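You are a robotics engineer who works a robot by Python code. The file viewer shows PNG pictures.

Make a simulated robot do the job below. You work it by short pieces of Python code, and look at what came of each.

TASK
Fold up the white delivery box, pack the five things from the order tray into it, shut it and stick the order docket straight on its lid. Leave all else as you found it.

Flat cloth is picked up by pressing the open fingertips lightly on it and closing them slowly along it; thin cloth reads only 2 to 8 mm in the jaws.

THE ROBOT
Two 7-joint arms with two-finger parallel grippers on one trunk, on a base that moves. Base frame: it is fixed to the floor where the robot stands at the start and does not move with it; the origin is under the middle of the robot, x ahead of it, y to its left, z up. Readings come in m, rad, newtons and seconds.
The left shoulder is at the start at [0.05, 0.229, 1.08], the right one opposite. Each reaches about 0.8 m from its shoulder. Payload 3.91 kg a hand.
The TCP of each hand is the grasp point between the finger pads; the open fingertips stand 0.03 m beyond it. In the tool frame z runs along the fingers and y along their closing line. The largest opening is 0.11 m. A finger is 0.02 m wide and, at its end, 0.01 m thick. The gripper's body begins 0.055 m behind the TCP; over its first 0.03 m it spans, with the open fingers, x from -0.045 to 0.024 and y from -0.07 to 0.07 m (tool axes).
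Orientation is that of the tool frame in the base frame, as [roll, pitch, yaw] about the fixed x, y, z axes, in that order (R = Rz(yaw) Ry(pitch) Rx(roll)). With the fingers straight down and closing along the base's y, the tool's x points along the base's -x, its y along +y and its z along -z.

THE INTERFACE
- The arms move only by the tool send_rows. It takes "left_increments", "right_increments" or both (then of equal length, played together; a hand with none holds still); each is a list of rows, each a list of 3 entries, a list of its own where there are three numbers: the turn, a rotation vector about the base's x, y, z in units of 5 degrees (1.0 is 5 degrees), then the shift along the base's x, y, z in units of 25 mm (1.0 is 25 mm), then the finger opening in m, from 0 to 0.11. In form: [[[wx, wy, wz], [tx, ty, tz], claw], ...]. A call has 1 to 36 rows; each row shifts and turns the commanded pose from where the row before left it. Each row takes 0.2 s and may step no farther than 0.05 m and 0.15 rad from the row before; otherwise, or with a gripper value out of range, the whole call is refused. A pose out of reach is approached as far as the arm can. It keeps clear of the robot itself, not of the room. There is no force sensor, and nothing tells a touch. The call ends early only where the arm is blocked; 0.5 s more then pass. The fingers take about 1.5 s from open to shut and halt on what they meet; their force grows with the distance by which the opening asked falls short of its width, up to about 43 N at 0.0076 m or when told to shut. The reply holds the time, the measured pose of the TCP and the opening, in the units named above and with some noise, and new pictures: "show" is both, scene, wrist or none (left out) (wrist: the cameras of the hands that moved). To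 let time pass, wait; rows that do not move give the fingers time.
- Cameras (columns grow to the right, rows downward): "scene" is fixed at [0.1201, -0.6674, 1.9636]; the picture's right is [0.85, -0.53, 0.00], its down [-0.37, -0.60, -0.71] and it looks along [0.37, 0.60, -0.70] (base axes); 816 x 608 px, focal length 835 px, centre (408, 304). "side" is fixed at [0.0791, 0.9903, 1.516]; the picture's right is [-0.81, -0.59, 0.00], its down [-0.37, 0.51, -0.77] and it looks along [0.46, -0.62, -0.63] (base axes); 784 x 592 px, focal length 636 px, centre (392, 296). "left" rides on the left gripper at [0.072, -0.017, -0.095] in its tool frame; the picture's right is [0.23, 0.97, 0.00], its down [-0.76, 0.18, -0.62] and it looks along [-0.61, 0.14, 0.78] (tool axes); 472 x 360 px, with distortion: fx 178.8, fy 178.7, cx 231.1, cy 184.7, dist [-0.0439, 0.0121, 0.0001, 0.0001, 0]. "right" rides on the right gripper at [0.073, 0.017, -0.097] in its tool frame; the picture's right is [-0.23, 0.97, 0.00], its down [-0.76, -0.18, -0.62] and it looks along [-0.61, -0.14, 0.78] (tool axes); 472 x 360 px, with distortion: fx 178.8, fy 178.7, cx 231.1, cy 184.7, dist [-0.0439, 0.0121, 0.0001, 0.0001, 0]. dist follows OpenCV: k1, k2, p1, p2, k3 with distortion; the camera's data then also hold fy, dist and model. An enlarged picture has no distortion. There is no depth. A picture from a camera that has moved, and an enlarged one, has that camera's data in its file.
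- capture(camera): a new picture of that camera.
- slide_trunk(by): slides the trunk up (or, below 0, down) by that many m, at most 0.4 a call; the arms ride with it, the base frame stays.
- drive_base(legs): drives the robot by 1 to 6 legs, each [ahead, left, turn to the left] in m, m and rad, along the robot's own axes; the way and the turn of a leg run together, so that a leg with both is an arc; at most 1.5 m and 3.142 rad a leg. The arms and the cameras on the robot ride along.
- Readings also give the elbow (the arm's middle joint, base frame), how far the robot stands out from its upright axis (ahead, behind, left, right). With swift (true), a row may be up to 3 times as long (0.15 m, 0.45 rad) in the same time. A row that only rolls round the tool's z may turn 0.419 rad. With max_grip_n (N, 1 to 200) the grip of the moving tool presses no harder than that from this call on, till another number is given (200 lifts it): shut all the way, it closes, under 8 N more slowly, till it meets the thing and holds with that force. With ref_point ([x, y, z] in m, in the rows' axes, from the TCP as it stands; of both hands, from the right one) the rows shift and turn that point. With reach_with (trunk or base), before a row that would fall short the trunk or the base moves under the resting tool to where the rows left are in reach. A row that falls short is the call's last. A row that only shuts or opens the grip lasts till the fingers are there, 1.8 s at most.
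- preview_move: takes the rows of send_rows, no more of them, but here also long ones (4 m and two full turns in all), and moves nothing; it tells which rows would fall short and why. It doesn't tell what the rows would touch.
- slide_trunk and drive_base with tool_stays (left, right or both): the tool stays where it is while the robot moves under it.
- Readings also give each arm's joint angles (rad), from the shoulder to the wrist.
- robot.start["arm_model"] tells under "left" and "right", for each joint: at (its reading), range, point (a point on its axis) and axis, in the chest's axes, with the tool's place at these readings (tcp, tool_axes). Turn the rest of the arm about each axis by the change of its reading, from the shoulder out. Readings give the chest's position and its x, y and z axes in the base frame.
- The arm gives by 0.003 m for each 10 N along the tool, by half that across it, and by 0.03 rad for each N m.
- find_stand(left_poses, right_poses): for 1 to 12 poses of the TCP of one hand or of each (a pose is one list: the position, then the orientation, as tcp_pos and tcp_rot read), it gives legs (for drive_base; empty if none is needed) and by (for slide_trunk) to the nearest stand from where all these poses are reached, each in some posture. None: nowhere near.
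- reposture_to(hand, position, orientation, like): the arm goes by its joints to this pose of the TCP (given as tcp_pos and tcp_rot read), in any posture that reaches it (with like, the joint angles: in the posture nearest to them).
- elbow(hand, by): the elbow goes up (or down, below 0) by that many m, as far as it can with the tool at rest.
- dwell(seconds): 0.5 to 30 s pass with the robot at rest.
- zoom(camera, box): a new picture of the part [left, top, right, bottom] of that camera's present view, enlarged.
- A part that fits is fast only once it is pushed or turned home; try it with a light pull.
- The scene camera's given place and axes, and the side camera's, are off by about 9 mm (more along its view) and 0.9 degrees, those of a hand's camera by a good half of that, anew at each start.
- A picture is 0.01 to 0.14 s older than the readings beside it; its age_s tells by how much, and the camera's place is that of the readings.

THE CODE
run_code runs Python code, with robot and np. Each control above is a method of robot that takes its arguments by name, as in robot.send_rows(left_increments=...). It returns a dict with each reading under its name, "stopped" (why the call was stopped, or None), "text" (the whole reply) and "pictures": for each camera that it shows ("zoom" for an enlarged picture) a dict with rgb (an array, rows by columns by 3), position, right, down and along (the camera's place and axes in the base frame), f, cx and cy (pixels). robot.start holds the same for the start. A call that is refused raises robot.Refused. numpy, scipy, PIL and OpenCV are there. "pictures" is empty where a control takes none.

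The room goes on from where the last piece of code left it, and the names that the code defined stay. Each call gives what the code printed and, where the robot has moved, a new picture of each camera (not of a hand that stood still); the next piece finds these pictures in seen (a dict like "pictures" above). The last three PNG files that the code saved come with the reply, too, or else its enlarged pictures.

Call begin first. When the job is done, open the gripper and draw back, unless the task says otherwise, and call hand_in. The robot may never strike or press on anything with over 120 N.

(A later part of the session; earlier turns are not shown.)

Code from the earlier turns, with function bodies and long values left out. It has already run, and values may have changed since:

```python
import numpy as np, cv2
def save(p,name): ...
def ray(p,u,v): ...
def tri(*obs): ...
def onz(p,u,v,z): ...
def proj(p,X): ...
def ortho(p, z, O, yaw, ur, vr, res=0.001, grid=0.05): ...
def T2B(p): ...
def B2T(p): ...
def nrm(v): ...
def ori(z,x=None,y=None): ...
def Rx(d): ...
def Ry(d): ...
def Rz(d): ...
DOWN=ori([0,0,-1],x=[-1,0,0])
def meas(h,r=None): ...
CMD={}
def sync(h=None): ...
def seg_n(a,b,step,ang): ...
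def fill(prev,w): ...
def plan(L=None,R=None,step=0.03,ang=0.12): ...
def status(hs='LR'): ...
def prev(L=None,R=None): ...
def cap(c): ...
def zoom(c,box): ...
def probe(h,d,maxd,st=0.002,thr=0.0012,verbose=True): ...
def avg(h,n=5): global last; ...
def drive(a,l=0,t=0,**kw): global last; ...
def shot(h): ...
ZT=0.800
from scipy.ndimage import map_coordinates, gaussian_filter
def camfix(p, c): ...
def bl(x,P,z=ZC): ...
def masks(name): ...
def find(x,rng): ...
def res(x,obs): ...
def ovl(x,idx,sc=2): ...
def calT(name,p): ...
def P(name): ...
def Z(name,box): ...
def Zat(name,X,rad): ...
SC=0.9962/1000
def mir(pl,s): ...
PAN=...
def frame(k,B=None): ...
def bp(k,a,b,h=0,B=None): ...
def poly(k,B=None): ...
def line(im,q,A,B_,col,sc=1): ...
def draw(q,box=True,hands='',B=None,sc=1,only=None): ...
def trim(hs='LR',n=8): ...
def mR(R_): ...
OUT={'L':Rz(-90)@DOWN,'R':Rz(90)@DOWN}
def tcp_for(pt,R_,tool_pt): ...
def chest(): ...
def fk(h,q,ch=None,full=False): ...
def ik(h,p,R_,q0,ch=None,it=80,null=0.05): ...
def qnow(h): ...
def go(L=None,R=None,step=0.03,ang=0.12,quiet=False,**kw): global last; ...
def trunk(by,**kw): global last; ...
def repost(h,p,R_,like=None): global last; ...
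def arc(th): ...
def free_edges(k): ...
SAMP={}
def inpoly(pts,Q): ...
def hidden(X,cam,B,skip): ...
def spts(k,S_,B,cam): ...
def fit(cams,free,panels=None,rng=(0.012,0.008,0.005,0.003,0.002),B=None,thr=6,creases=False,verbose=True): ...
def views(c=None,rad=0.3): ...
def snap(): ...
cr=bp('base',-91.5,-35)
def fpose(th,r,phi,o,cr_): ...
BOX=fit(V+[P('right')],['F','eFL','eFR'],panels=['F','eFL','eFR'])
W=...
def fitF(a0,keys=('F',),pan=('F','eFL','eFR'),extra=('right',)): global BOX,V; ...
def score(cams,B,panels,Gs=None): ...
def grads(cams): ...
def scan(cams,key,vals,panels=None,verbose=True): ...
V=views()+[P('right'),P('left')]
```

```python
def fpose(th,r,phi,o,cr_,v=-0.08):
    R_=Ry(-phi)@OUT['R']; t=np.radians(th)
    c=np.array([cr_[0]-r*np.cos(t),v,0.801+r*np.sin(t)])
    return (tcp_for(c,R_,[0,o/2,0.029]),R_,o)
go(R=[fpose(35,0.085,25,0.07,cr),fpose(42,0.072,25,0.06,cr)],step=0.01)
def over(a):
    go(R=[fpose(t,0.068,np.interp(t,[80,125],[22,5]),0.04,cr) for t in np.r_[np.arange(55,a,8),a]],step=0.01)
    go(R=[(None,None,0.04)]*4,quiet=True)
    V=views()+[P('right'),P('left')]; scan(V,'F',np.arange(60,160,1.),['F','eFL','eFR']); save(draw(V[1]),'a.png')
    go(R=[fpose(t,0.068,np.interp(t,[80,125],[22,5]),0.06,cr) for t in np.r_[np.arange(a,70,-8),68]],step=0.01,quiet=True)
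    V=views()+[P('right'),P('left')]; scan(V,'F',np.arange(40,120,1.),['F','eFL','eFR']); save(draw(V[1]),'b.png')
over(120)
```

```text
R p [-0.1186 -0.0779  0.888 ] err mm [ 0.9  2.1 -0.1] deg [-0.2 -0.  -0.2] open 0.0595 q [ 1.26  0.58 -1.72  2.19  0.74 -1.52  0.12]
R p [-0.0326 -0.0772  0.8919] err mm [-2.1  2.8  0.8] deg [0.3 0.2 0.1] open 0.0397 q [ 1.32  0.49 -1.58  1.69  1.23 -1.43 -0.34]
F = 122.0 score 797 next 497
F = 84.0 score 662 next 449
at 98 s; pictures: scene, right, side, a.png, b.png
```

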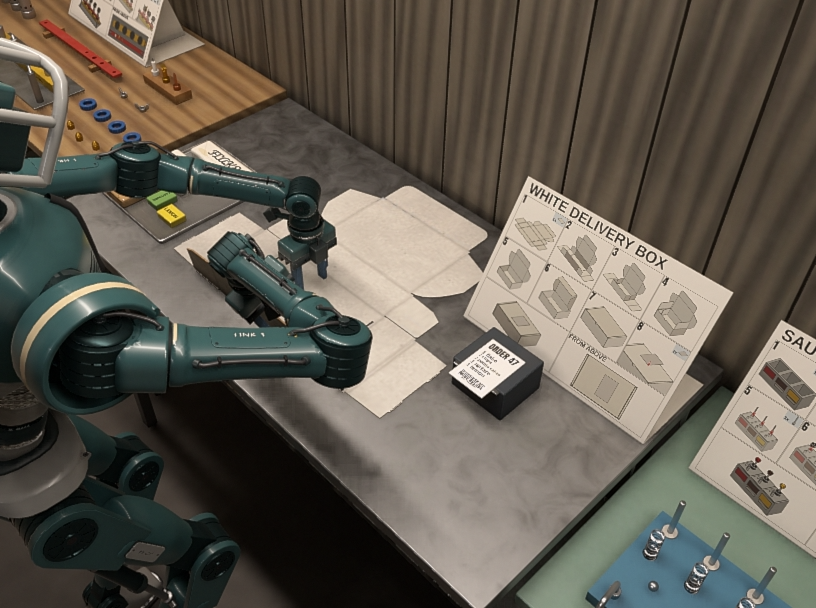

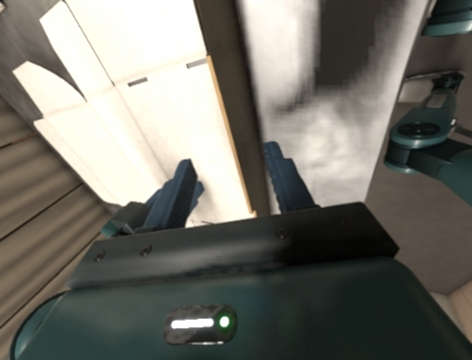

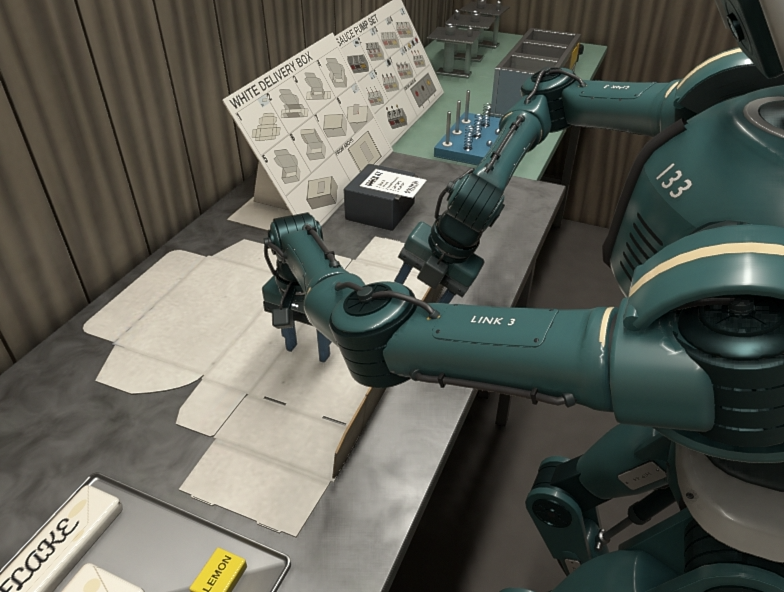

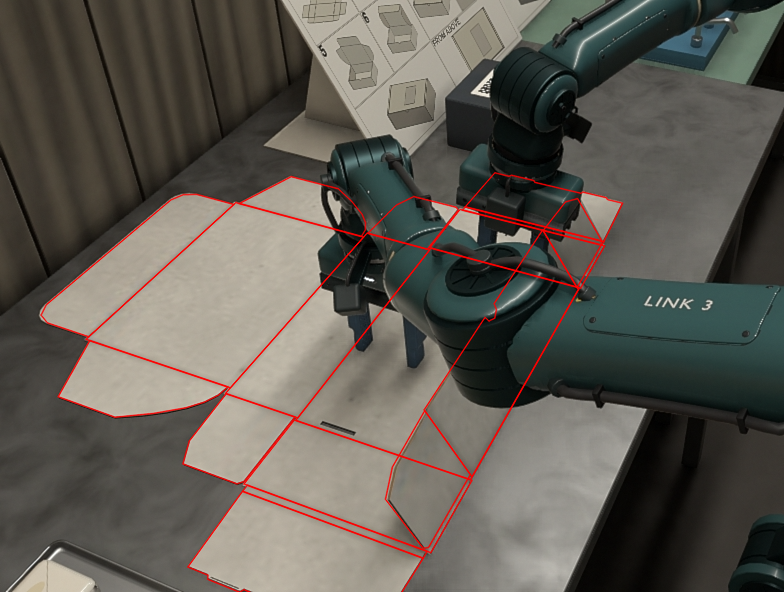

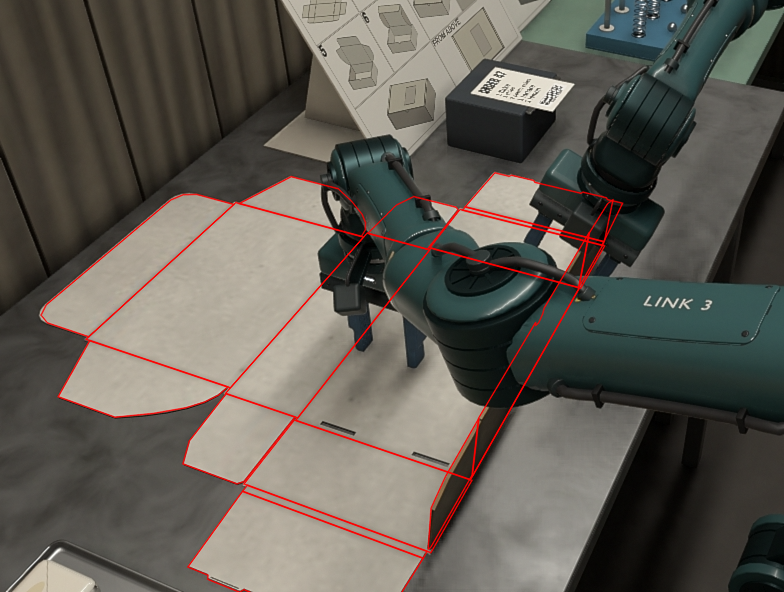

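```python
over(127.5)
robot.dwell(seconds=10)
V=views()+[P('right'),P('left')]; scan(V,'F',np.arange(70,110,.5),['F','eFL','eFR'])
```

```text
R p [-0.0237 -0.0784  0.8871] err mm [-1.7  1.6  1.5] deg [-0.   0.4  0.1] open 0.0404 q [ 1.32  0.47 -1.57  1.62  1.26 -1.43 -0.39]
F = 130.0 score 829 next 568
F = 93.0 score 696 next 620
F = 93.0 score 680 next 638
at 117 s; pictures: scene, side, a.png, b.png
```

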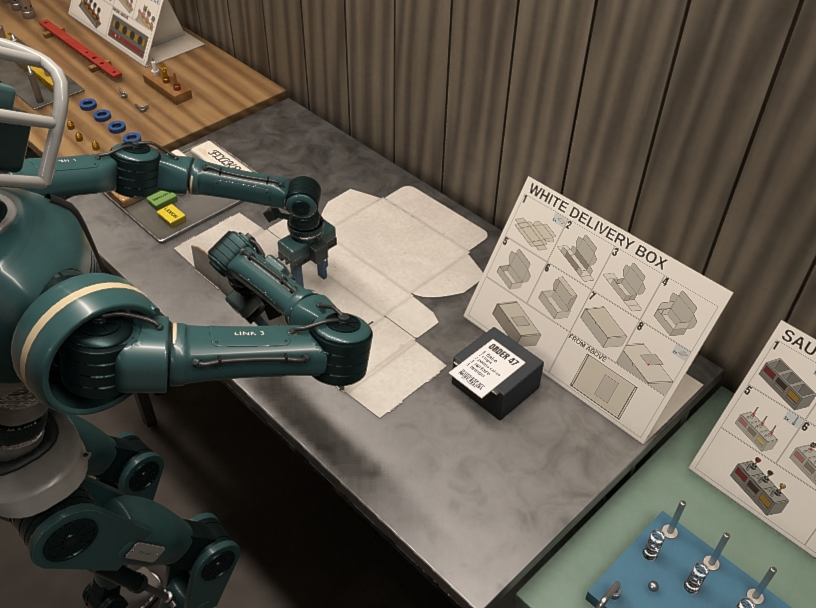

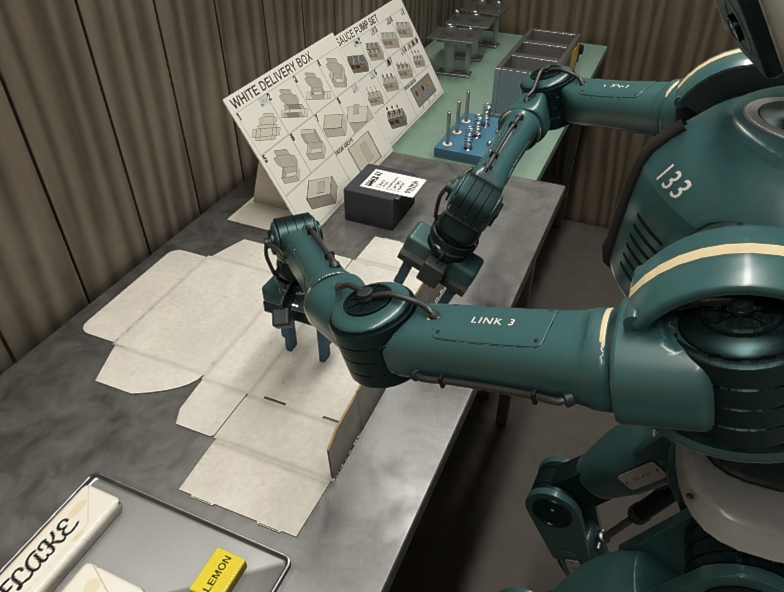

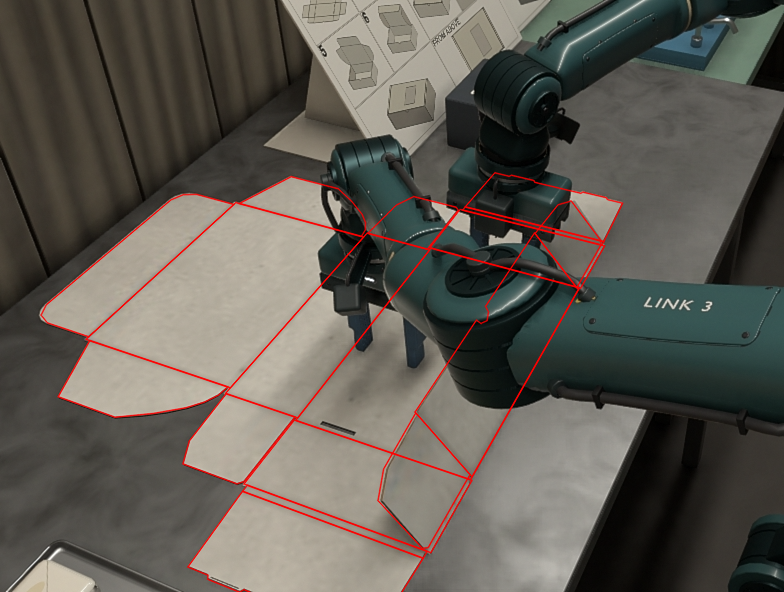

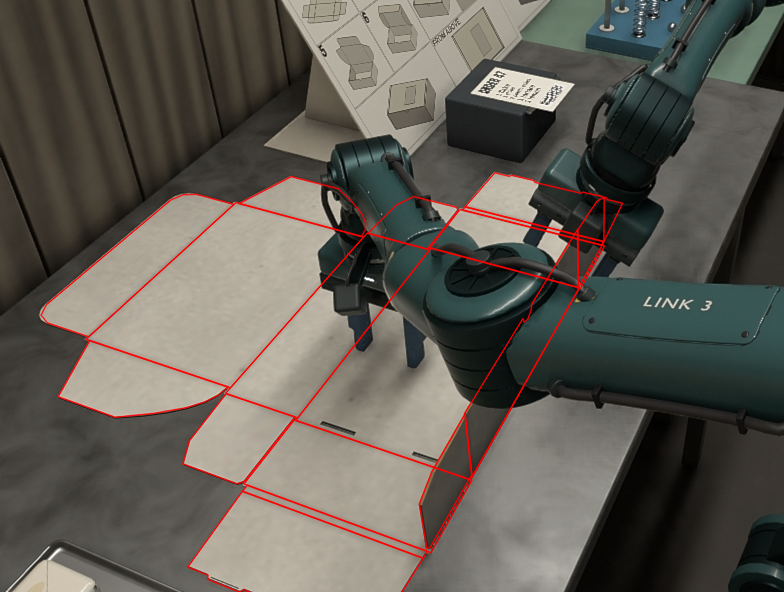

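```python
cw=bp('base',-91.5,0); print(cw)
RB=Rz(BOX['th'])@OUT['R']
go(R=[(CMD['R'][0]+[0,0,0.035],),([cw[0],cw[1],0.93],RB,0.04),([cw[0]+0.001,cw[1],0.856],RB,0.04)],step=0.02)
go(R=[(None,None,0.0)],max_grip_n=200)
go(L=[([0.06,0.02,0.90],),([0.0,0.20,0.98],),([-0.02,0.33,1.0],)])
V=views(); BOX['F']=90; BOX=fit(V,['u','v','th'],panels=[k for k in PAN if 'F' not in k])
g0=CMD['R'][0].copy()
go(R=[(g0+[0,0,0.002],),(g0+[-0.07,-0.012,0.002],OUT['R'])],step=0.012)
BOX['u']-=0.07; BOX['v']-=0.012; BOX['th']=0
V=views(); BOX=fit(V,['u','v','th'],panels=[k for k in PAN if 'F' not in k]); save(draw(V[0]),'a.png')
```

```text
[-0.0815 -0.0116  0.8008]
R p [-0.0804 -0.0105  0.8552] err mm [ 0.1  1.1 -0.8] deg [-0.1  0.1 -0.3] open 0.0399 q [ 1.25  0.3  -1.61  1.62  1.26 -1.46 -0.24]
R p [-0.0804 -0.0092  0.8569] err mm [0.1 2.4 0.9] deg [-0.1  0.3 -0. ] open 0.0029 q [ 1.25  0.3  -1.61  1.62  1.26 -1.46 -0.24]
L p [-0.0206  0.3298  0.9979] err mm [-0.6 -0.2 -2.1] deg [ 0.2 -0.2 -0.2] open 0.0498 q [ 1.47  1.02 -1.41  1.66  1.52 -1.64 -0.95]
{'u': 0.0117, 'v': -0.0105, 'th': 0.9} med mm 0.22 {'tuck': 96, 'eBL': 38, 'wL': 75, 'SL': 6, 'IL': 58, 'eBR': 88, 'wR': 88, 'SR': 32, 'IR': 86}
R p [-0.1506 -0.0229  0.8573] err mm [-0.1  0.7 -0.7] deg [-0.1 -0.3 -0.2] open 0.0029 q [ 1.22  0.38 -1.65  1.91  1.19 -1.49 -0.01]
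{'u': -0.0579, 'v': -0.0236, 'th': -0.2} med mm 0.21 {'tuck': 88, 'eBL': 50, 'wL': 46, 'SL': 18, 'IL': 37, 'eBR': 88, 'wR': 92, 'SR': 32, 'IR': 84}
at 125 s; pictures: scene, right, left, side, a.png
```

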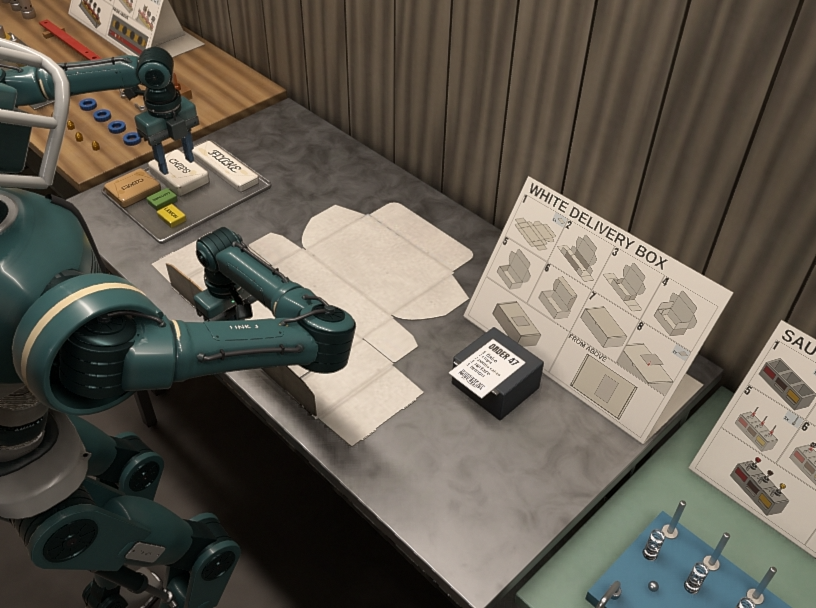

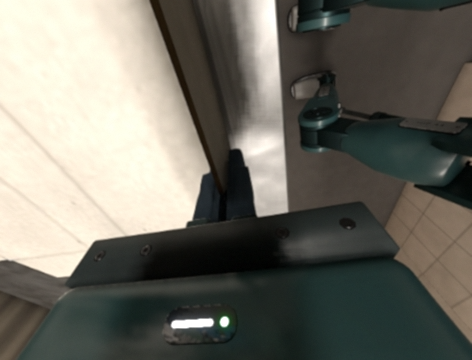

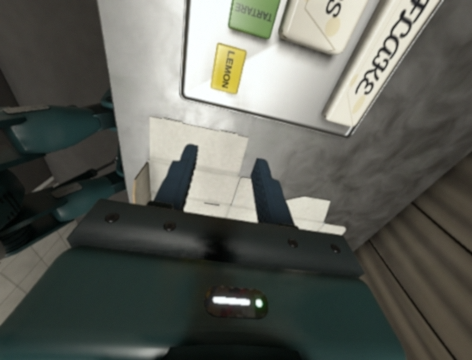

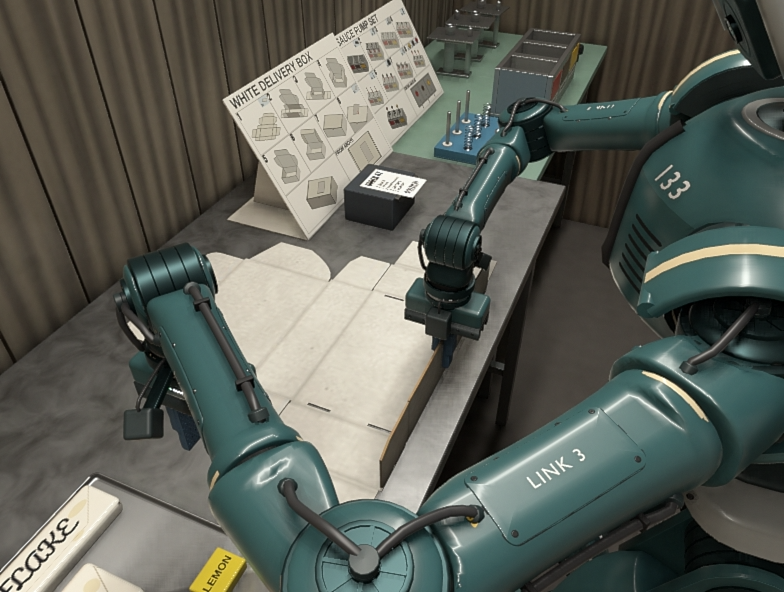

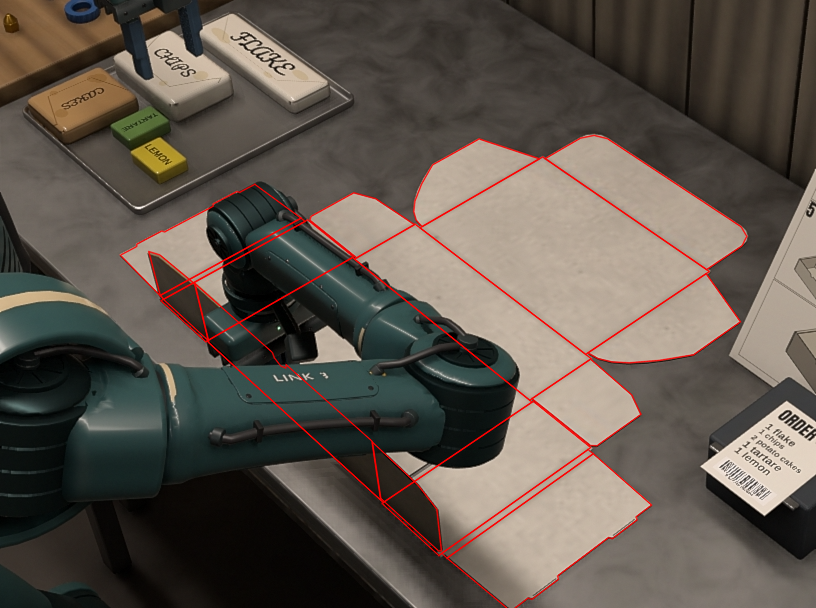

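```python
TH=0.003; BOX['z']=0.8015
def rot_about(pose,c,Rm): return (np.array(c)+Rm@(pose[0]-np.array(c)),Rm@pose[1])
G0=(CMD['R'][0].copy(),CMD['R'][1].copy()); cw=bp('base',-91.5,0)
def tilt(a,up): p,R_=rot_about(G0,cw,Ry(-a)); return (p+[0,0,up],R_)
go(R=[tilt(a,a*0.0003) for a in (5,10,15,20)],step=0.006,ang=0.03)
BOX['z']=0.8015+0.008
V=views()
def scanF(V):
    Gs=grads(V); best=None
    for a in np.arange(0,22,1.):
        B=dict(BOX); B['ry']=-a; c=bp('base',-91.5,0,B=B); d=cw+[0,0,0.008]-c; B['u']+=d[0]; B['z']+=d[2]; B['F']=90-20+a
        s=score(V,B,['SL','IL','SR','IR','eBL','eBR'],Gs)
        if best is None or s>best[0]: best=(s,B)
    return best[1]
BOX=scanF(V); print(BOX['ry']); scan(V,'B',np.arange(-20,5,.5),['wL','wR','tuck','eBL','eBR'])
BOX=fit(V,['u','v','z','th','ry','rx','B','lid','F'])
save(draw(V[0]),'a.png'); save(draw(V[1]),'b.png')
```

```text
R p [-0.1698 -0.0229  0.8604] err mm [-0.1  0.8  0.3] deg [ 0.1 -0.1 -0.1] open 0.0029 q [ 1.22  0.36 -1.79  2.14  0.77 -1.57  0.3 ]
-0.0
B = -2.0 score 1261 next 684
{'u': -0.06, 'v': -0.0244, 'z': 0.8051, 'th': 0.0, 'ry': 1.4, 'rx': 0.1, 'B': 0.2, 'lid': 1.2, 'F': 66.9} med mm 0.21 {'F': 20, 'tuck': 88, 'eBL': 50, 'eFL': 32, 'wL': 47, 'SL': 23, 'IL': 51, 'eBR': 88, 'eFR': 14, 'wR': 92, 'SR': 33, 'IR': 95}
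at 128 s; pictures: scene, right, side, a.png, b.png
```

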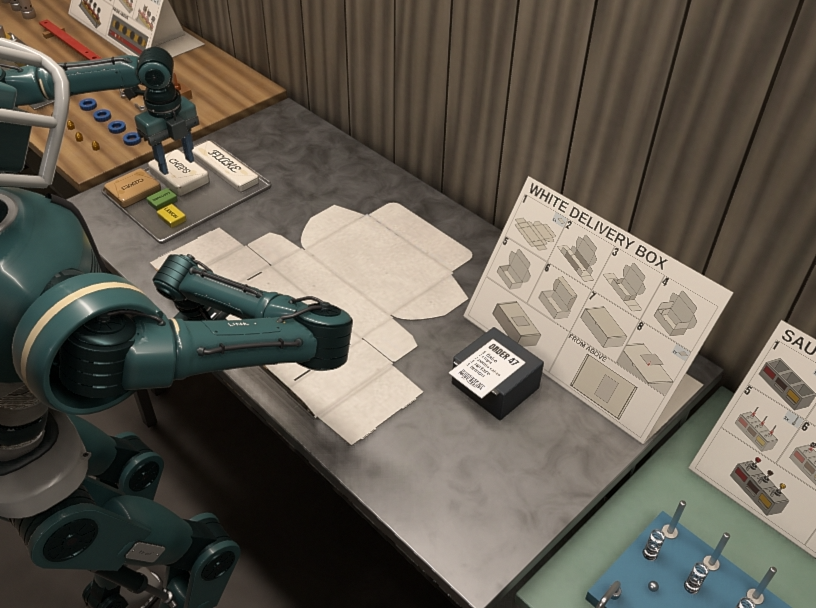

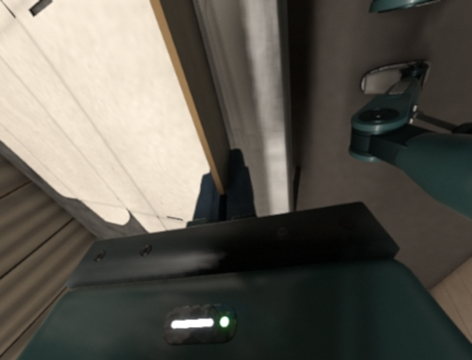

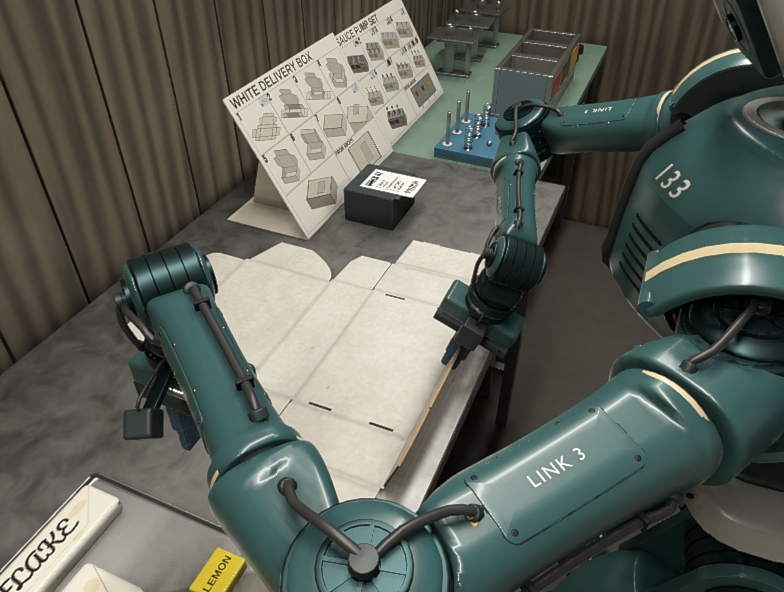

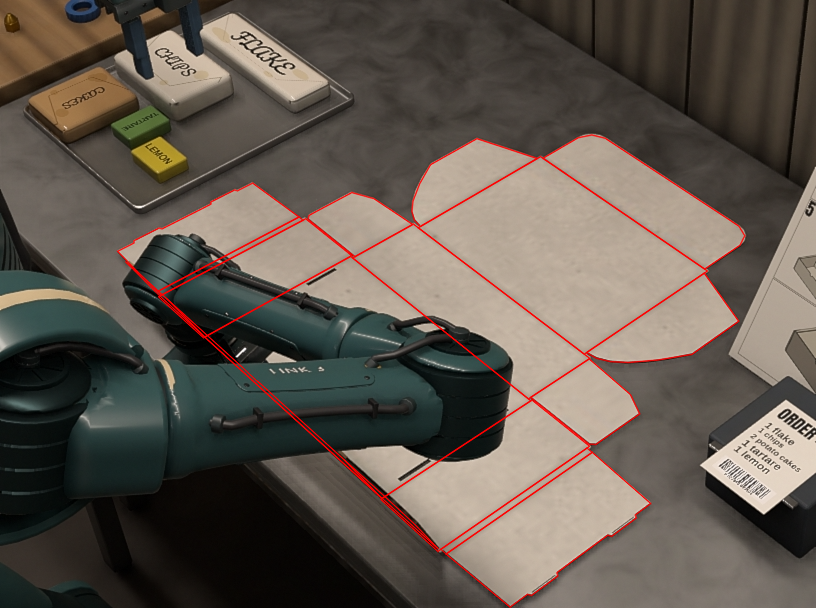

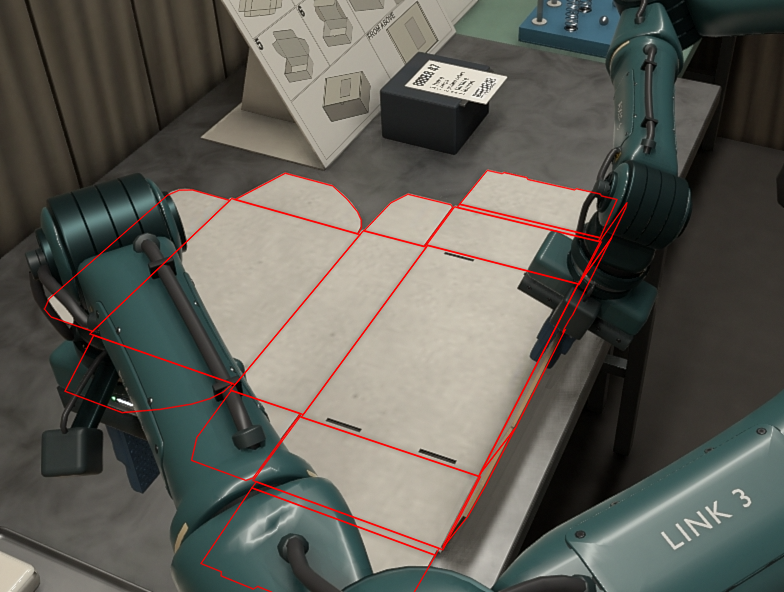

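```python
go(R=[tilt(8,0.01),tilt(0,0.03),tilt(0,0.07)],L=[([-0.15,0.45,1.05],Rz(-45)@DOWN)],step=0.012,ang=0.05)
V=views(); 
def setF(B,Fang):
    # place the model so that the front wall sits where the right hand holds it
    p,R_,_=meas('R'); Rm=R_@G0[1].T; c=p+Rm@(cw-G0[0]-[0,0,-0.002])
    tl=np.degrees(np.arctan2(Rm[0,2],Rm[2,2]))
    B=dict(B); B['ry']=tl+90-Fang; B['F']=Fang; d=c-bp('base',-91.5,0,B=B); B['u']+=d[0]; B['v']+=d[1]; B['z']+=d[2]; return B
Gs=grads(V); sc=[(score(V,setF(BOX,a),['SL','SR','eFL','eFR'],Gs),a) for a in np.arange(60,92,1.)]; print(sorted(sc)[-4:])
BOX=setF(BOX,max(sc)[1]); BOX['B']=5; BOX['lid']=8
save(V[0],'a.png'); save(V[1],'b.png'); save(draw(V[1]),'c.png')
```

```text
L p [-0.1495  0.4491  1.0487] err mm [ 0.5 -0.9 -1.3] deg [ 0.  -0.2  0.1] open 0.0498 q [ 1.48  1.56 -1.3   1.95  1.64 -1.74 -0.4 ]
R p [-0.1493 -0.0208  0.9273] err mm [ 1.2  2.8 -0.7] deg [ 0.1  0.  -0.1] open 0.0029 q [ 1.32  0.39 -1.54  1.98  1.33 -1.6   0.02]
[(np.float64(570.4006997515673), np.float64(77.0)), (np.float64(607.1582581233585), np.float64(80.0)), (np.float64(670.4309415130331), np.float64(78.0)), (np.float64(699.7324580536269), np.float64(79.0))]
at 133 s; pictures: scene, right, left, side, a.png, b.png, c.png
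```

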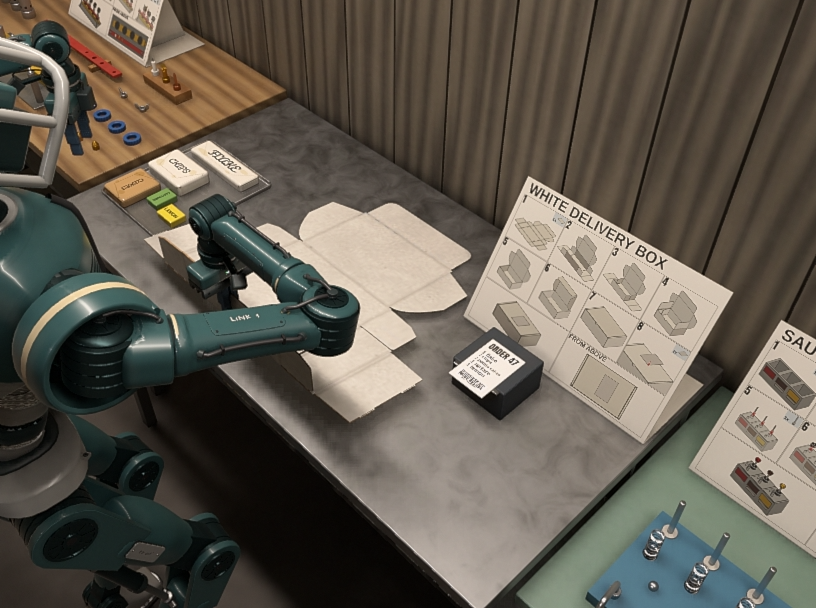

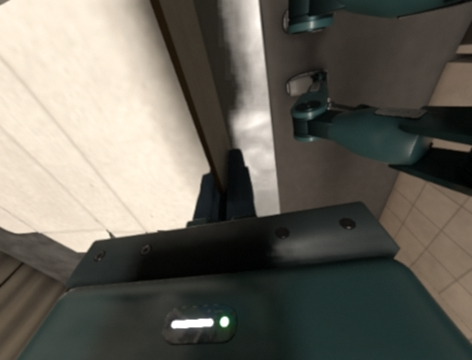

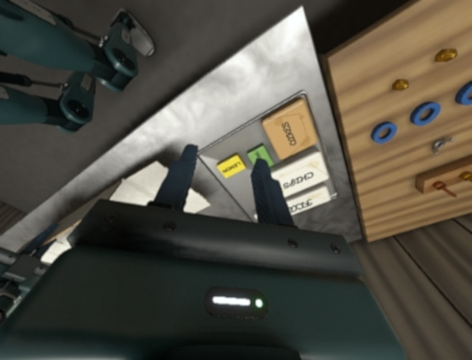

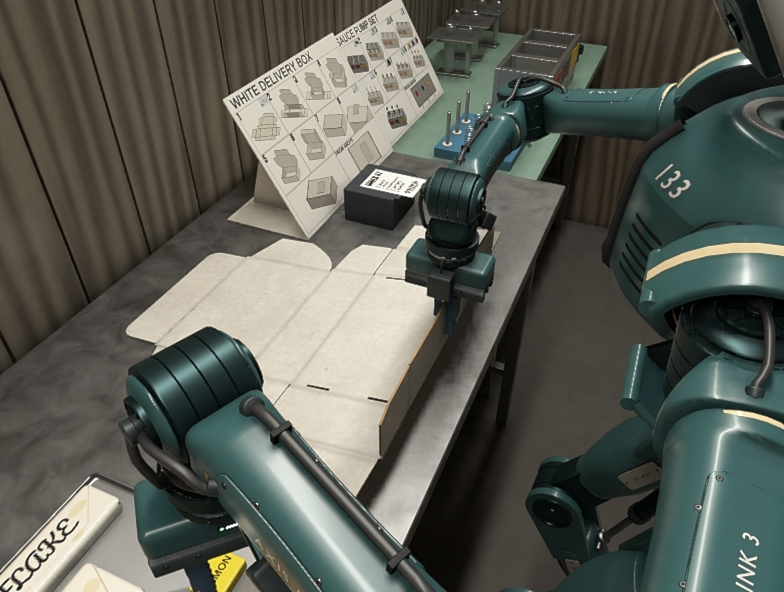

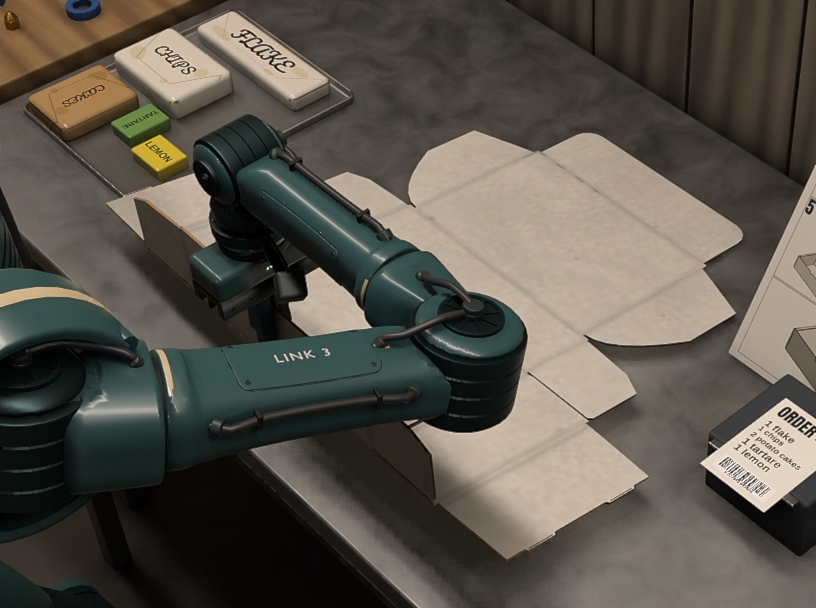

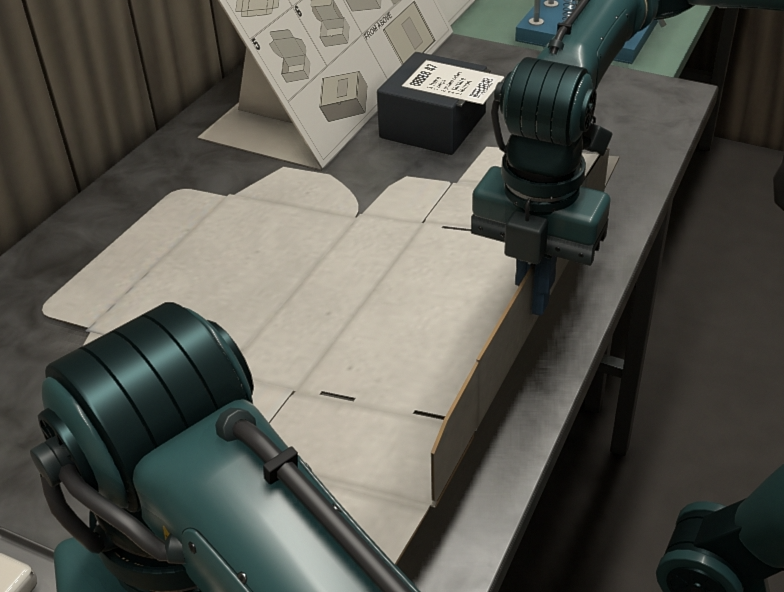

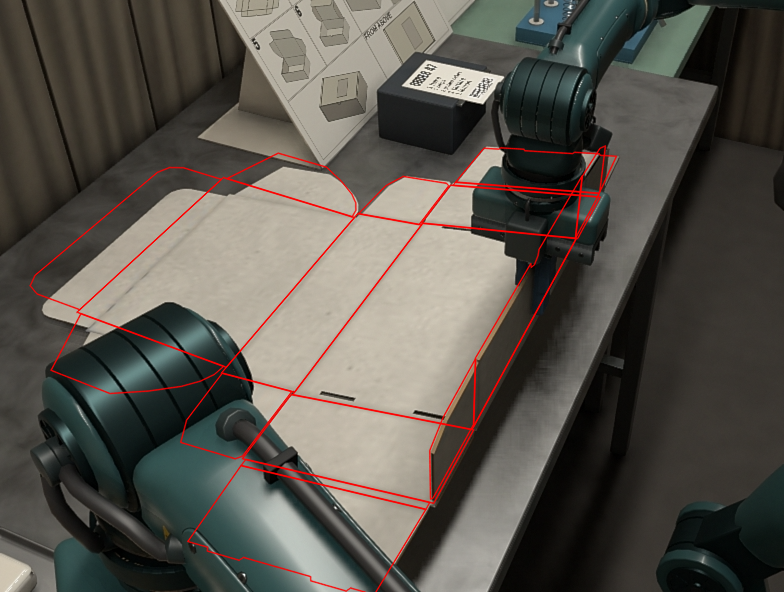

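```python
BOX['B']=2.5; BOX['lid']=3; BOX['tuck']=1
BOX=fit(V,['u','v','z','th','ry','rx','B','lid','tuck','F','SL','SR','IL','IR'])
BOX=fit(V,['u','v','z','th','ry','rx','B','lid','tuck','F','SL','SR','IL','IR','wL','wR'],rng=(0.004,0.002))
for k,a,b in [('base',-91.5,0),('base',91.5,0),('B',174,0),('lid',353,0),('tuck',430,0),('IL',0,316),('IR',0,-316),('eBL',130,228),('wL',252,207)]: print(k,bp(k,a,b))
save(draw(V[0]),'a.png'); save(draw(V[1]),'b.png')
```

```text
{'u': -0.0604, 'v': -0.0236, 'z': 0.8548, 'th': -0.1, 'ry': 10.5, 'rx': 0.1, 'B': 1.7, 'lid': 3.0, 'tuck': 1.1, 'F': 85.3, 'SL': 0.0, 'SR': -1.1, 'IL': -0.8, 'IR': 1.7} med mm 0.19 {'tuck': 137, 'eBL': 32, 'eFL': 3, 'wL': 50, 'IL': 43, 'eBR': 88, 'eFR': 7, 'wR': 92, 'SR': 32, 'IR': 92, 'SL': 8}
{'u': -0.0603, 'v': -0.0236, 'z': 0.8548, 'th': -0.1, 'ry': 10.5, 'rx': 0.1, 'B': 1.5, 'lid': 3.0, 'tuck': 1.6, 'F': 84.7, 'SL': -0.3, 'SR': -1.1, 'IL': -0.3, 'IR': 1.7, 'wL': 0.6, 'wR': 0.6} med mm 0.19 {'tuck': 137, 'eBL': 32, 'eFL': 3, 'wL': 50, 'IL': 43, 'eBR': 88, 'eFR': 6, 'wR': 92, 'SR': 32, 'IR': 92, 'SL': 8}
base [-0.1499 -0.0235  0.8714]
base [ 0.0293 -0.0238  0.8383]
B [ 0.1105 -0.0239  0.8255]
lid [ 0.2879 -0.0241  0.8071]
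tuck [ 0.3644 -0.0242  0.8013]
IL [-0.06    0.2912  0.854 ]
IR [-0.0609 -0.3384  0.8537]
eBL [0.0676 0.2033 0.8326]
wL [0.1882 0.1822 0.8186]
at 133 s; pictures: a.png, b.png
```

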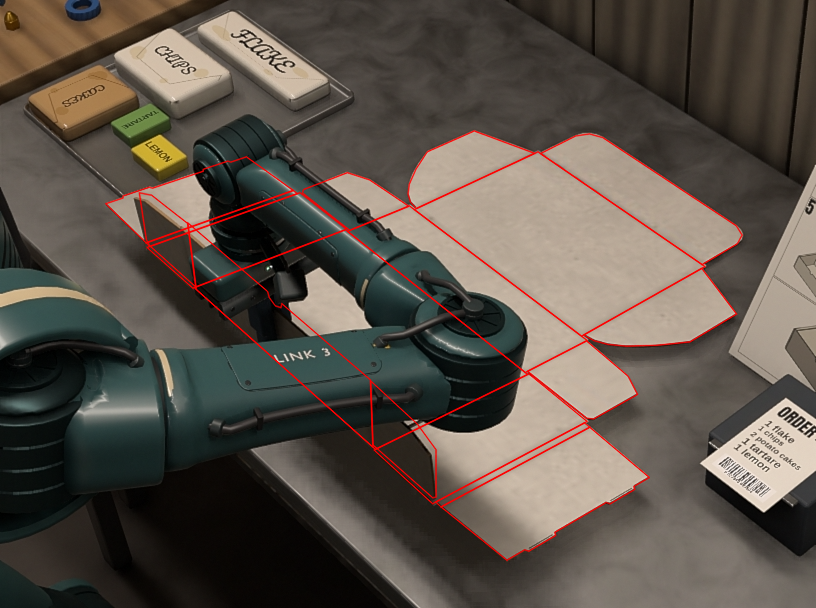

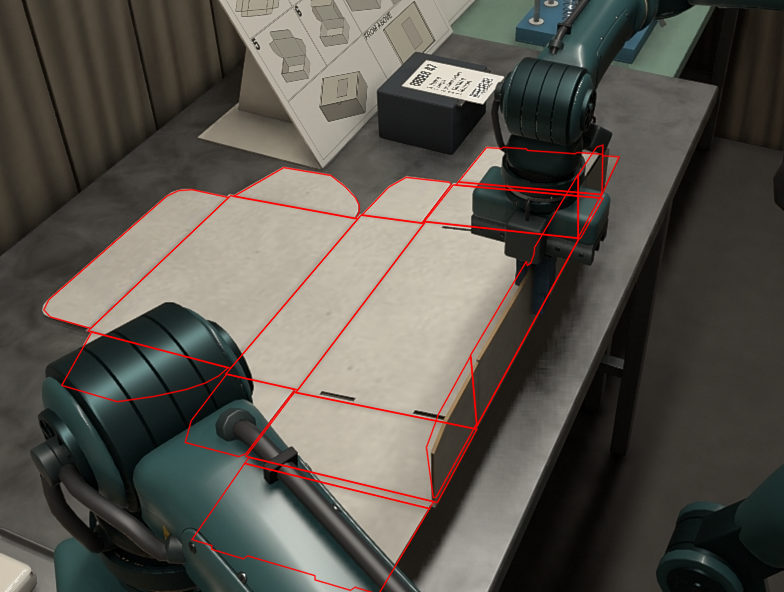

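```python
def prims(h,o):
    s=-1 if h=='L' else 1; out=[]
    for g in(1,-1):
        out+=[('tip',(0,g*(o/2+0.005),0.015),(0.01,0.005,0.015)),('fin',(0,g*(o/2+0.0075),-0.021),(0.011,0.0075,0.021)),('mnt',(0,g*(o/2+0.009),-0.055),(0.012,0.008,0.014))]
    out+=[('rail',(0,0,-0.065),(0.023,0.052,0.01)),('body',(0,0,-0.09),(0.026,0.053,0.016)),('bump',(-0.034,0,-0.083),(0.012,0.018,0.022)),
          ('flange',(0,0,-0.125),(0.037,0.037,0.02)),('cam',(0.082,s*0.019,-0.107),(0.019,0.017,0.019)),('stalk',(0.05,s*0.012,-0.12),(0.02,0.008,0.012))]
    return out
def drawhand(im,q,h,pose=None,sc=1):
    p,R_,o=pose or meas(h)
    for n,c,hw in prims(h,o):
        Cn=[p+R_@(np.array(c)+np.array(hw)*[a,b,d]) for a in(-1,1) for b in(-1,1) for d in(-1,1)]
        for i in range(8):
            for m in(1,2,4):
                if not i&m: line(im,q,Cn[i],Cn[i|m],(0,255,0),sc)
    return im
GRID={}
for k in PAN:
    Q=np.array(PAN[k][3]); g=np.stack(np.meshgrid(np.arange(Q[:,0].min(),Q[:,0].max(),5),np.arange(Q[:,1].min(),Q[:,1].max(),5)),-1).reshape(-1,2)
    e=np.vstack([np.linspace(Q[i],Q[(i+1)%len(Q)],int(np.linalg.norm(Q[i]-Q[(i+1)%len(Q)])/2)+2) for i in range(len(Q))])
    GRID[k]=np.c_[np.vstack([g[inpoly(g,Q)],e])*SC,np.zeros(len(e)+inpoly(g,Q).sum())]
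def boxpts(u0,u1,v0,v1,z0,z1,d=0.01):
    g=np.stack(np.meshgrid(*[np.linspace(a,b,max(2,int((b-a)/d)+1)) for a,b in((u0,u1),(v0,v1),(z0,z1))]),-1).reshape(-1,3); return g
ENV={'tray':boxpts(-0.097,0.205,0.33,0.585,0.812,0.812),'items':np.vstack([boxpts(-0.09,0.2,0.41,0.58,0.85,0.85),boxpts(0.135,0.2,0.35,0.56,0.835,0.835),boxpts(-0.045,0.0,0.35,0.41,0.825,0.825)]),
     'printer':np.vstack([boxpts(0.072,0.188,-0.478,-0.356,0.80,0.874),boxpts(0.045,0.08,-0.456,-0.378,0.874,0.874)])}
def sdbox(Pt,c,hw):
    d=np.abs(Pt-c)-hw; return np.linalg.norm(np.maximum(d,0),axis=1)+np.minimum(d.max(1),0)
def sdseg(Pt,a,b,r):
    d=b-a; t=np.clip((Pt-a)@d/(d@d),0,1); return np.linalg.norm(Pt-a-t[:,None]*d,axis=1)-r
def clear(h,pose,B=None,arm=None,lim=0.012,env=True,skip=()):
    p,R_,o=pose; B=B or BOX; out={}
    sets={k:GRID[k]@frame(k,B)[0].T+frame(k,B)[1] for k in PAN if k not in skip}
    if env: sets.update(ENV)
    pr=prims(h,o)
    for k,X in sets.items():
        Lc=(X-p)@R_; t=0.0015 if k in PAN else 0
        for n,c,hw in pr:
            if n=='flange':
                d2=np.c_[np.hypot(Lc[:,0],Lc[:,1])-0.038,np.abs(Lc[:,2]+0.125)-0.02]; d=(np.linalg.norm(np.maximum(d2,0),axis=1)+np.minimum(d2.max(1),0)).min()-t
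            else: d=sdbox(Lc,np.array(c),np.array(hw)).min()-t
            if d<lim: out[k+':'+n]=min(out.get(k+':'+n,1),d)
        d=np.linalg.norm(Lc-[0,0,-0.19],axis=1).min()-0.052
        if d<lim: out[k+':wrist']=d
        if arm is not None:
            d=sdseg(X,arm[5],arm[3],0.048).min()
            if d<lim: out[k+':fore']=d
    for n,c,hw in pr+[('wrist',(0,0,-0.19),None)]:
        z=(p+R_@np.array(c))[2]-(np.abs(R_[2])@np.array(hw) if hw else 0.052)-ZT
        if z<lim: out['table:'+n]=min(out.get('table:'+n,1),z)
    return {k:round(float(v)*1000,1) for k,v in out.items()}
q=Zat('side',meas('R')[0]+[0,0,0.08],0.13); save(drawhand(q['rgb'].copy(),q,'R'),'a.png')
q=Zat('scene',meas('R')[0]+[0,0,0.08],0.13); save(drawhand(q['rgb'].copy(),q,'R'),'b.png')
q=Zat('side',meas('L')[0]+[0,0,0.08],0.15); save(drawhand(q['rgb'].copy(),q,'L'),'c.png')
```

```text
at 133 s; pictures: a.png, b.png, c.png
```

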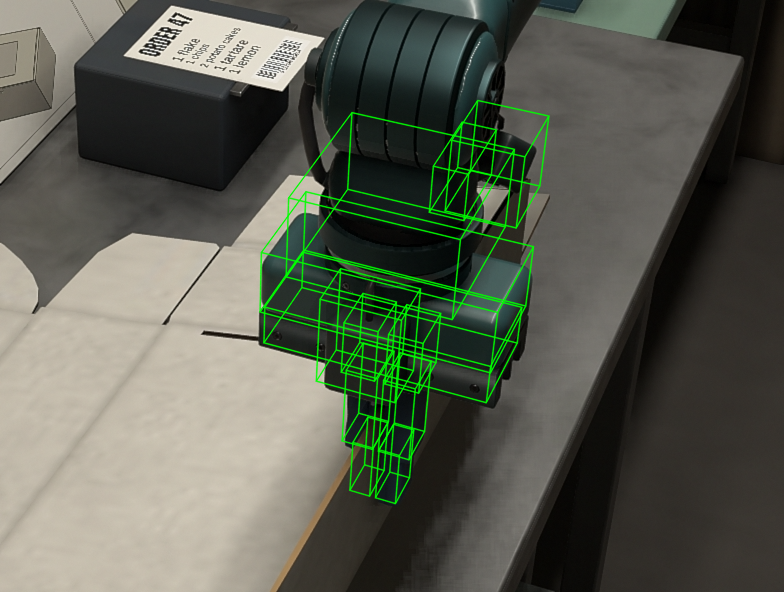

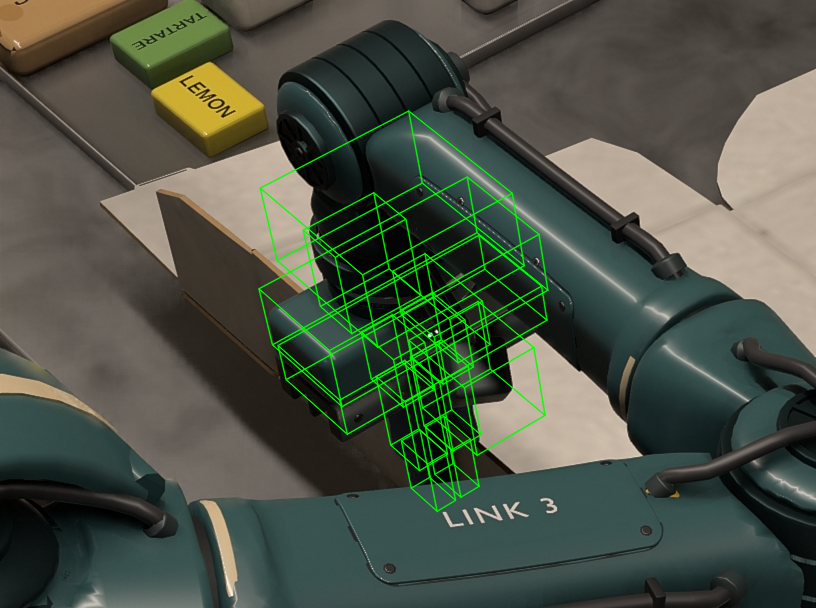

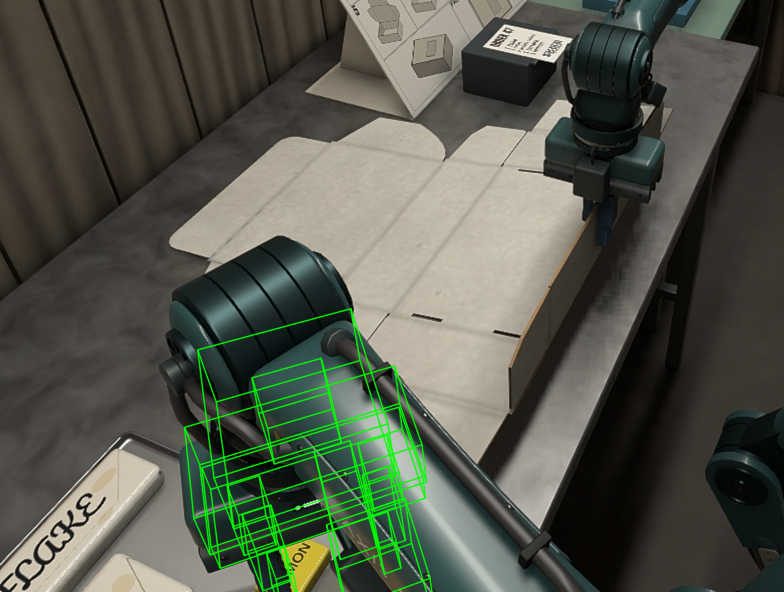

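```python
FLAT={k:0. for k in BOX}; FLAT.update(u=-0.058,v=-0.0236,z=0.8015,F=90.)
def side_ori(h,e,psi):
    # fingers point inward (toward the box), e degrees below level, swung psi degrees forward; camera up
    s=1 if h=='L' else -1; e=np.radians(e); ps=np.radians(psi)
    z=np.array([np.cos(e)*np.sin(ps),-s*np.cos(e)*np.cos(ps),-np.sin(e)])
    return ori(z,x=[0,0,1])
def touch(h,R_,o,k,a,b,B,side=-1,parts=('tip','fin'),pans=None):
    # tip centre over (a,b) of panel k, backed off along the normal until the fingers just touch
    Rk,t=frame(k,B); n=Rk[:,2]*side; c=bp(k,a,b,B=B)
    X=np.vstack([GRID[j]@frame(j,B)[0].T+frame(j,B)[1] for j in (pans or [k])]); pr=[x for x in prims(h,o) if x[0] in parts]
    d=0.07
    for it in range(40):
        p=c+n*d-R_[:,2]*0.03; Lc=(X-p)@R_; m=min(sdbox(Lc,np.array(cc),np.array(hw)).min() for _,cc,hw in pr)-0.0015
        if abs(m)<1e-4: break
        d-=m
    return (p,R_,o)
def hook(th,B0=None):
    B=dict(B0 or FLAT); B['B']=th
    R_=Ry(-0.55*th)@side_ori('L',25,np.interp(th,[0,90],[30,15]))
    return touch('L',R_,0.0,'wL',275,160,B),B
c,C=chest()
for ch in [(c+[0.0,0,-0.08],C),(c+[0.04,0,-0.05],C)]:
    q=qnow('L')
    for th in (10,20,40,60,80,100,115,130):
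        ps,B=hook(th); q,e,mg,pts=ik('L',ps[0],ps[1],q,ch)
        print(th,ps[0],round(e,3),round(mg,2),np.round(q,2),clear('L',ps,B,pts))
```

```text
10 [0.2063 0.1597 0.804 ] 0.008 0.26 [ 1.12  0.25 -1.08  0.3   2.4  -0.96  1.36] {'wL:fin': 0.0, 'wL:mnt': 4.7, 'items:wrist': 7.2, 'table:tip': -17.4, 'table:fin': -7.4, 'table:mnt': 7.1, 'table:rail': -0.7, 'table:body': 3.6, 'table:bump': -16.8, 'table:flange': 6.6}
20 [0.2057 0.1601 0.8323] 0.0 0.28 [ 1.14  0.26 -1.05  0.31  2.4  -0.98  1.28] {'wL:fin': 0.0, 'wL:mnt': 2.9, 'table:tip': 11.3, 'table:bump': 7.3}
40 [0.1906 0.1608 0.8884] 0.0 0.48 [ 1.08  0.47 -1.04  0.77  2.39 -0.83  1.29] {'wL:fin': 0.0, 'wL:mnt': 0.2}
60 [0.1536 0.1613 0.9401] 0.0 0.49 [ 1.03  0.65 -1.    1.14  2.37 -0.72  1.26] {'wL:fin': 0.0, 'wL:mnt': 2.3}
80 [0.0988 0.1618 0.9767] 0.0 0.5 [ 0.94  0.82 -0.93  1.47  2.36 -0.62  1.17] {'wL:fin': 0.1, 'wL:mnt': 4.7}
100 [0.0334 0.1621 0.9912] 0.0 0.47 [ 0.74  0.96 -0.8   1.77  2.4  -0.5   0.99] {'wL:fin': 0.0, 'wL:mnt': 5.7}
115 [-0.0166  0.1621  0.9862] 0.0 0.42 [ 0.47  1.01 -0.6   1.95  2.44 -0.45  0.77] {'wL:fin': 0.0, 'wL:mnt': 5.5}
130 [-0.0643  0.1621  0.9677] 0.0 0.41 [ 0.13  0.95 -0.35  2.06  2.45 -0.48  0.52] {'wL:fin': 0.0, 'wL:mnt': 5.4}
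10 [0.2063 0.1597 0.804 ] 0.0 0.41 [ 0.99  0.4  -1.14  0.61  2.45 -0.82  1.38] {'wL:fin': 0.0, 'wL:mnt': 4.7, 'items:wrist': 7.2, 'items:fore': 11.1, 'table:tip': -17.4, 'table:fin': -7.4, 'table:mnt': 7.1, 'table:rail': -0.7, 'table:body': 3.6, 'table:bump': -16.8, 'table:flange': 6.6}
20 [0.2057 0.1601 0.8323] 0.0 0.43 [ 0.98  0.46 -1.11  0.74  2.44 -0.79  1.35] {'wL:fin': 0.0, 'wL:mnt': 2.9, 'table:tip': 11.3, 'table:bump': 7.3}
40 [0.1906 0.1608 0.8884] 0.0 0.44 [ 0.96  0.6  -1.06  1.01  2.42 -0.71  1.28] {'wL:fin': 0.0, 'wL:mnt': 0.2}
60 [0.1536 0.1613 0.9401] 0.0 0.45 [ 0.91  0.75 -1.    1.32  2.41 -0.62  1.21] {'wL:fin': 0.0, 'wL:mnt': 2.3}
80 [0.0988 0.1618 0.9767] 0.0 0.45 [ 0.8   0.9  -0.92  1.62  2.41 -0.53  1.1 ] {'wL:fin': 0.1, 'wL:mnt': 4.7}
100 [0.0334 0.1621 0.9912] 0.0 0.42 [ 0.55  1.02 -0.73  1.89  2.44 -0.45  0.88] {'wL:fin': 0.0, 'wL:mnt': 5.7}
115 [-0.0166  0.1621  0.9862] 0.0 0.41 [ 0.21  1.02 -0.46  2.04  2.45 -0.43  0.66] {'wL:fin': 0.0, 'wL:mnt': 5.5}
130 [-0.0643  0.1621  0.9677] 0.0 0.38 [-0.11  0.91 -0.23  2.13  2.45 -0.51  0.41] {'wL:fin': 0.0, 'wL:mnt': 5.4}
at 133 s; pictures: none, as the robot has not moved
```

```python
trunk(-0.08,tool_stays='both'); status()
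p_,R_=tilt(0,0.115)
go(R=[(p_,Rx(8)@R_)],step=0.01,ang=0.03)
BOX['ry']=16.5;BOX['rx']=8;BOX['z']=0.8548+0.037;BOX['F']=74;BOX['v']+=0.008;BOX['u']-=0.002; BOX['th']=2.3
V=views()
# chain hinges about the tilted axis: fit
BOX=fit(V,['u','v','z','th','ry','rx','B','lid','tuck'],panels=[k for k in PAN if 'F' not in k],rng=(0.02,0.015,0.01,0.006,0.004,0.002))
print(bp('wL',252,207),bp('wL',320,207),bp('IL',-86,316),bp('IR',86,-316))
save(draw(V[0]),'a.png'); save(draw(V[1]),'b.png')
```

```text
chest [-0.4999  0.0034  1.1034]
L p [-0.1487  0.4507  1.0486] err mm [0. 0. 0.] deg [0. 0. 0.] open 0.0498 q [ 1.65  1.48 -1.21  1.86  1.71 -1.99 -0.38]
R p [-0.1501 -0.0204  0.9277] err mm [0. 0. 0.] deg [0. 0. 0.] open 0.0029 q [ 1.47  0.38 -1.42  2.    1.53 -1.71  0.05]
R p [-0.1517 -0.0245  0.9721] err mm [-1.3 -0.9 -0.9] deg [-0.  -0.1  0.3] open 0.0029 q [ 1.49  0.46 -1.3   2.05  1.61 -1.68  0.02]
{'u': -0.0612, 'v': -0.0162, 'z': 0.8959, 'th': 2.0, 'ry': 13.3, 'rx': 8.1, 'B': 1.1, 'lid': 2.6, 'tuck': 1.5} med mm 0.19 {'tuck': 137, 'eBL': 34, 'wL': 63, 'IL': 65, 'eBR': 80, 'wR': 92, 'SR': 25, 'IR': 73, 'SL': 11}
[0.1838 0.1958 0.8733] [0.2506 0.1975 0.8619] [-0.1457  0.2929  0.9574] [ 0.0228 -0.325   0.8326]
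at 136 s; pictures: scene, right, side, a.png, b.png
```

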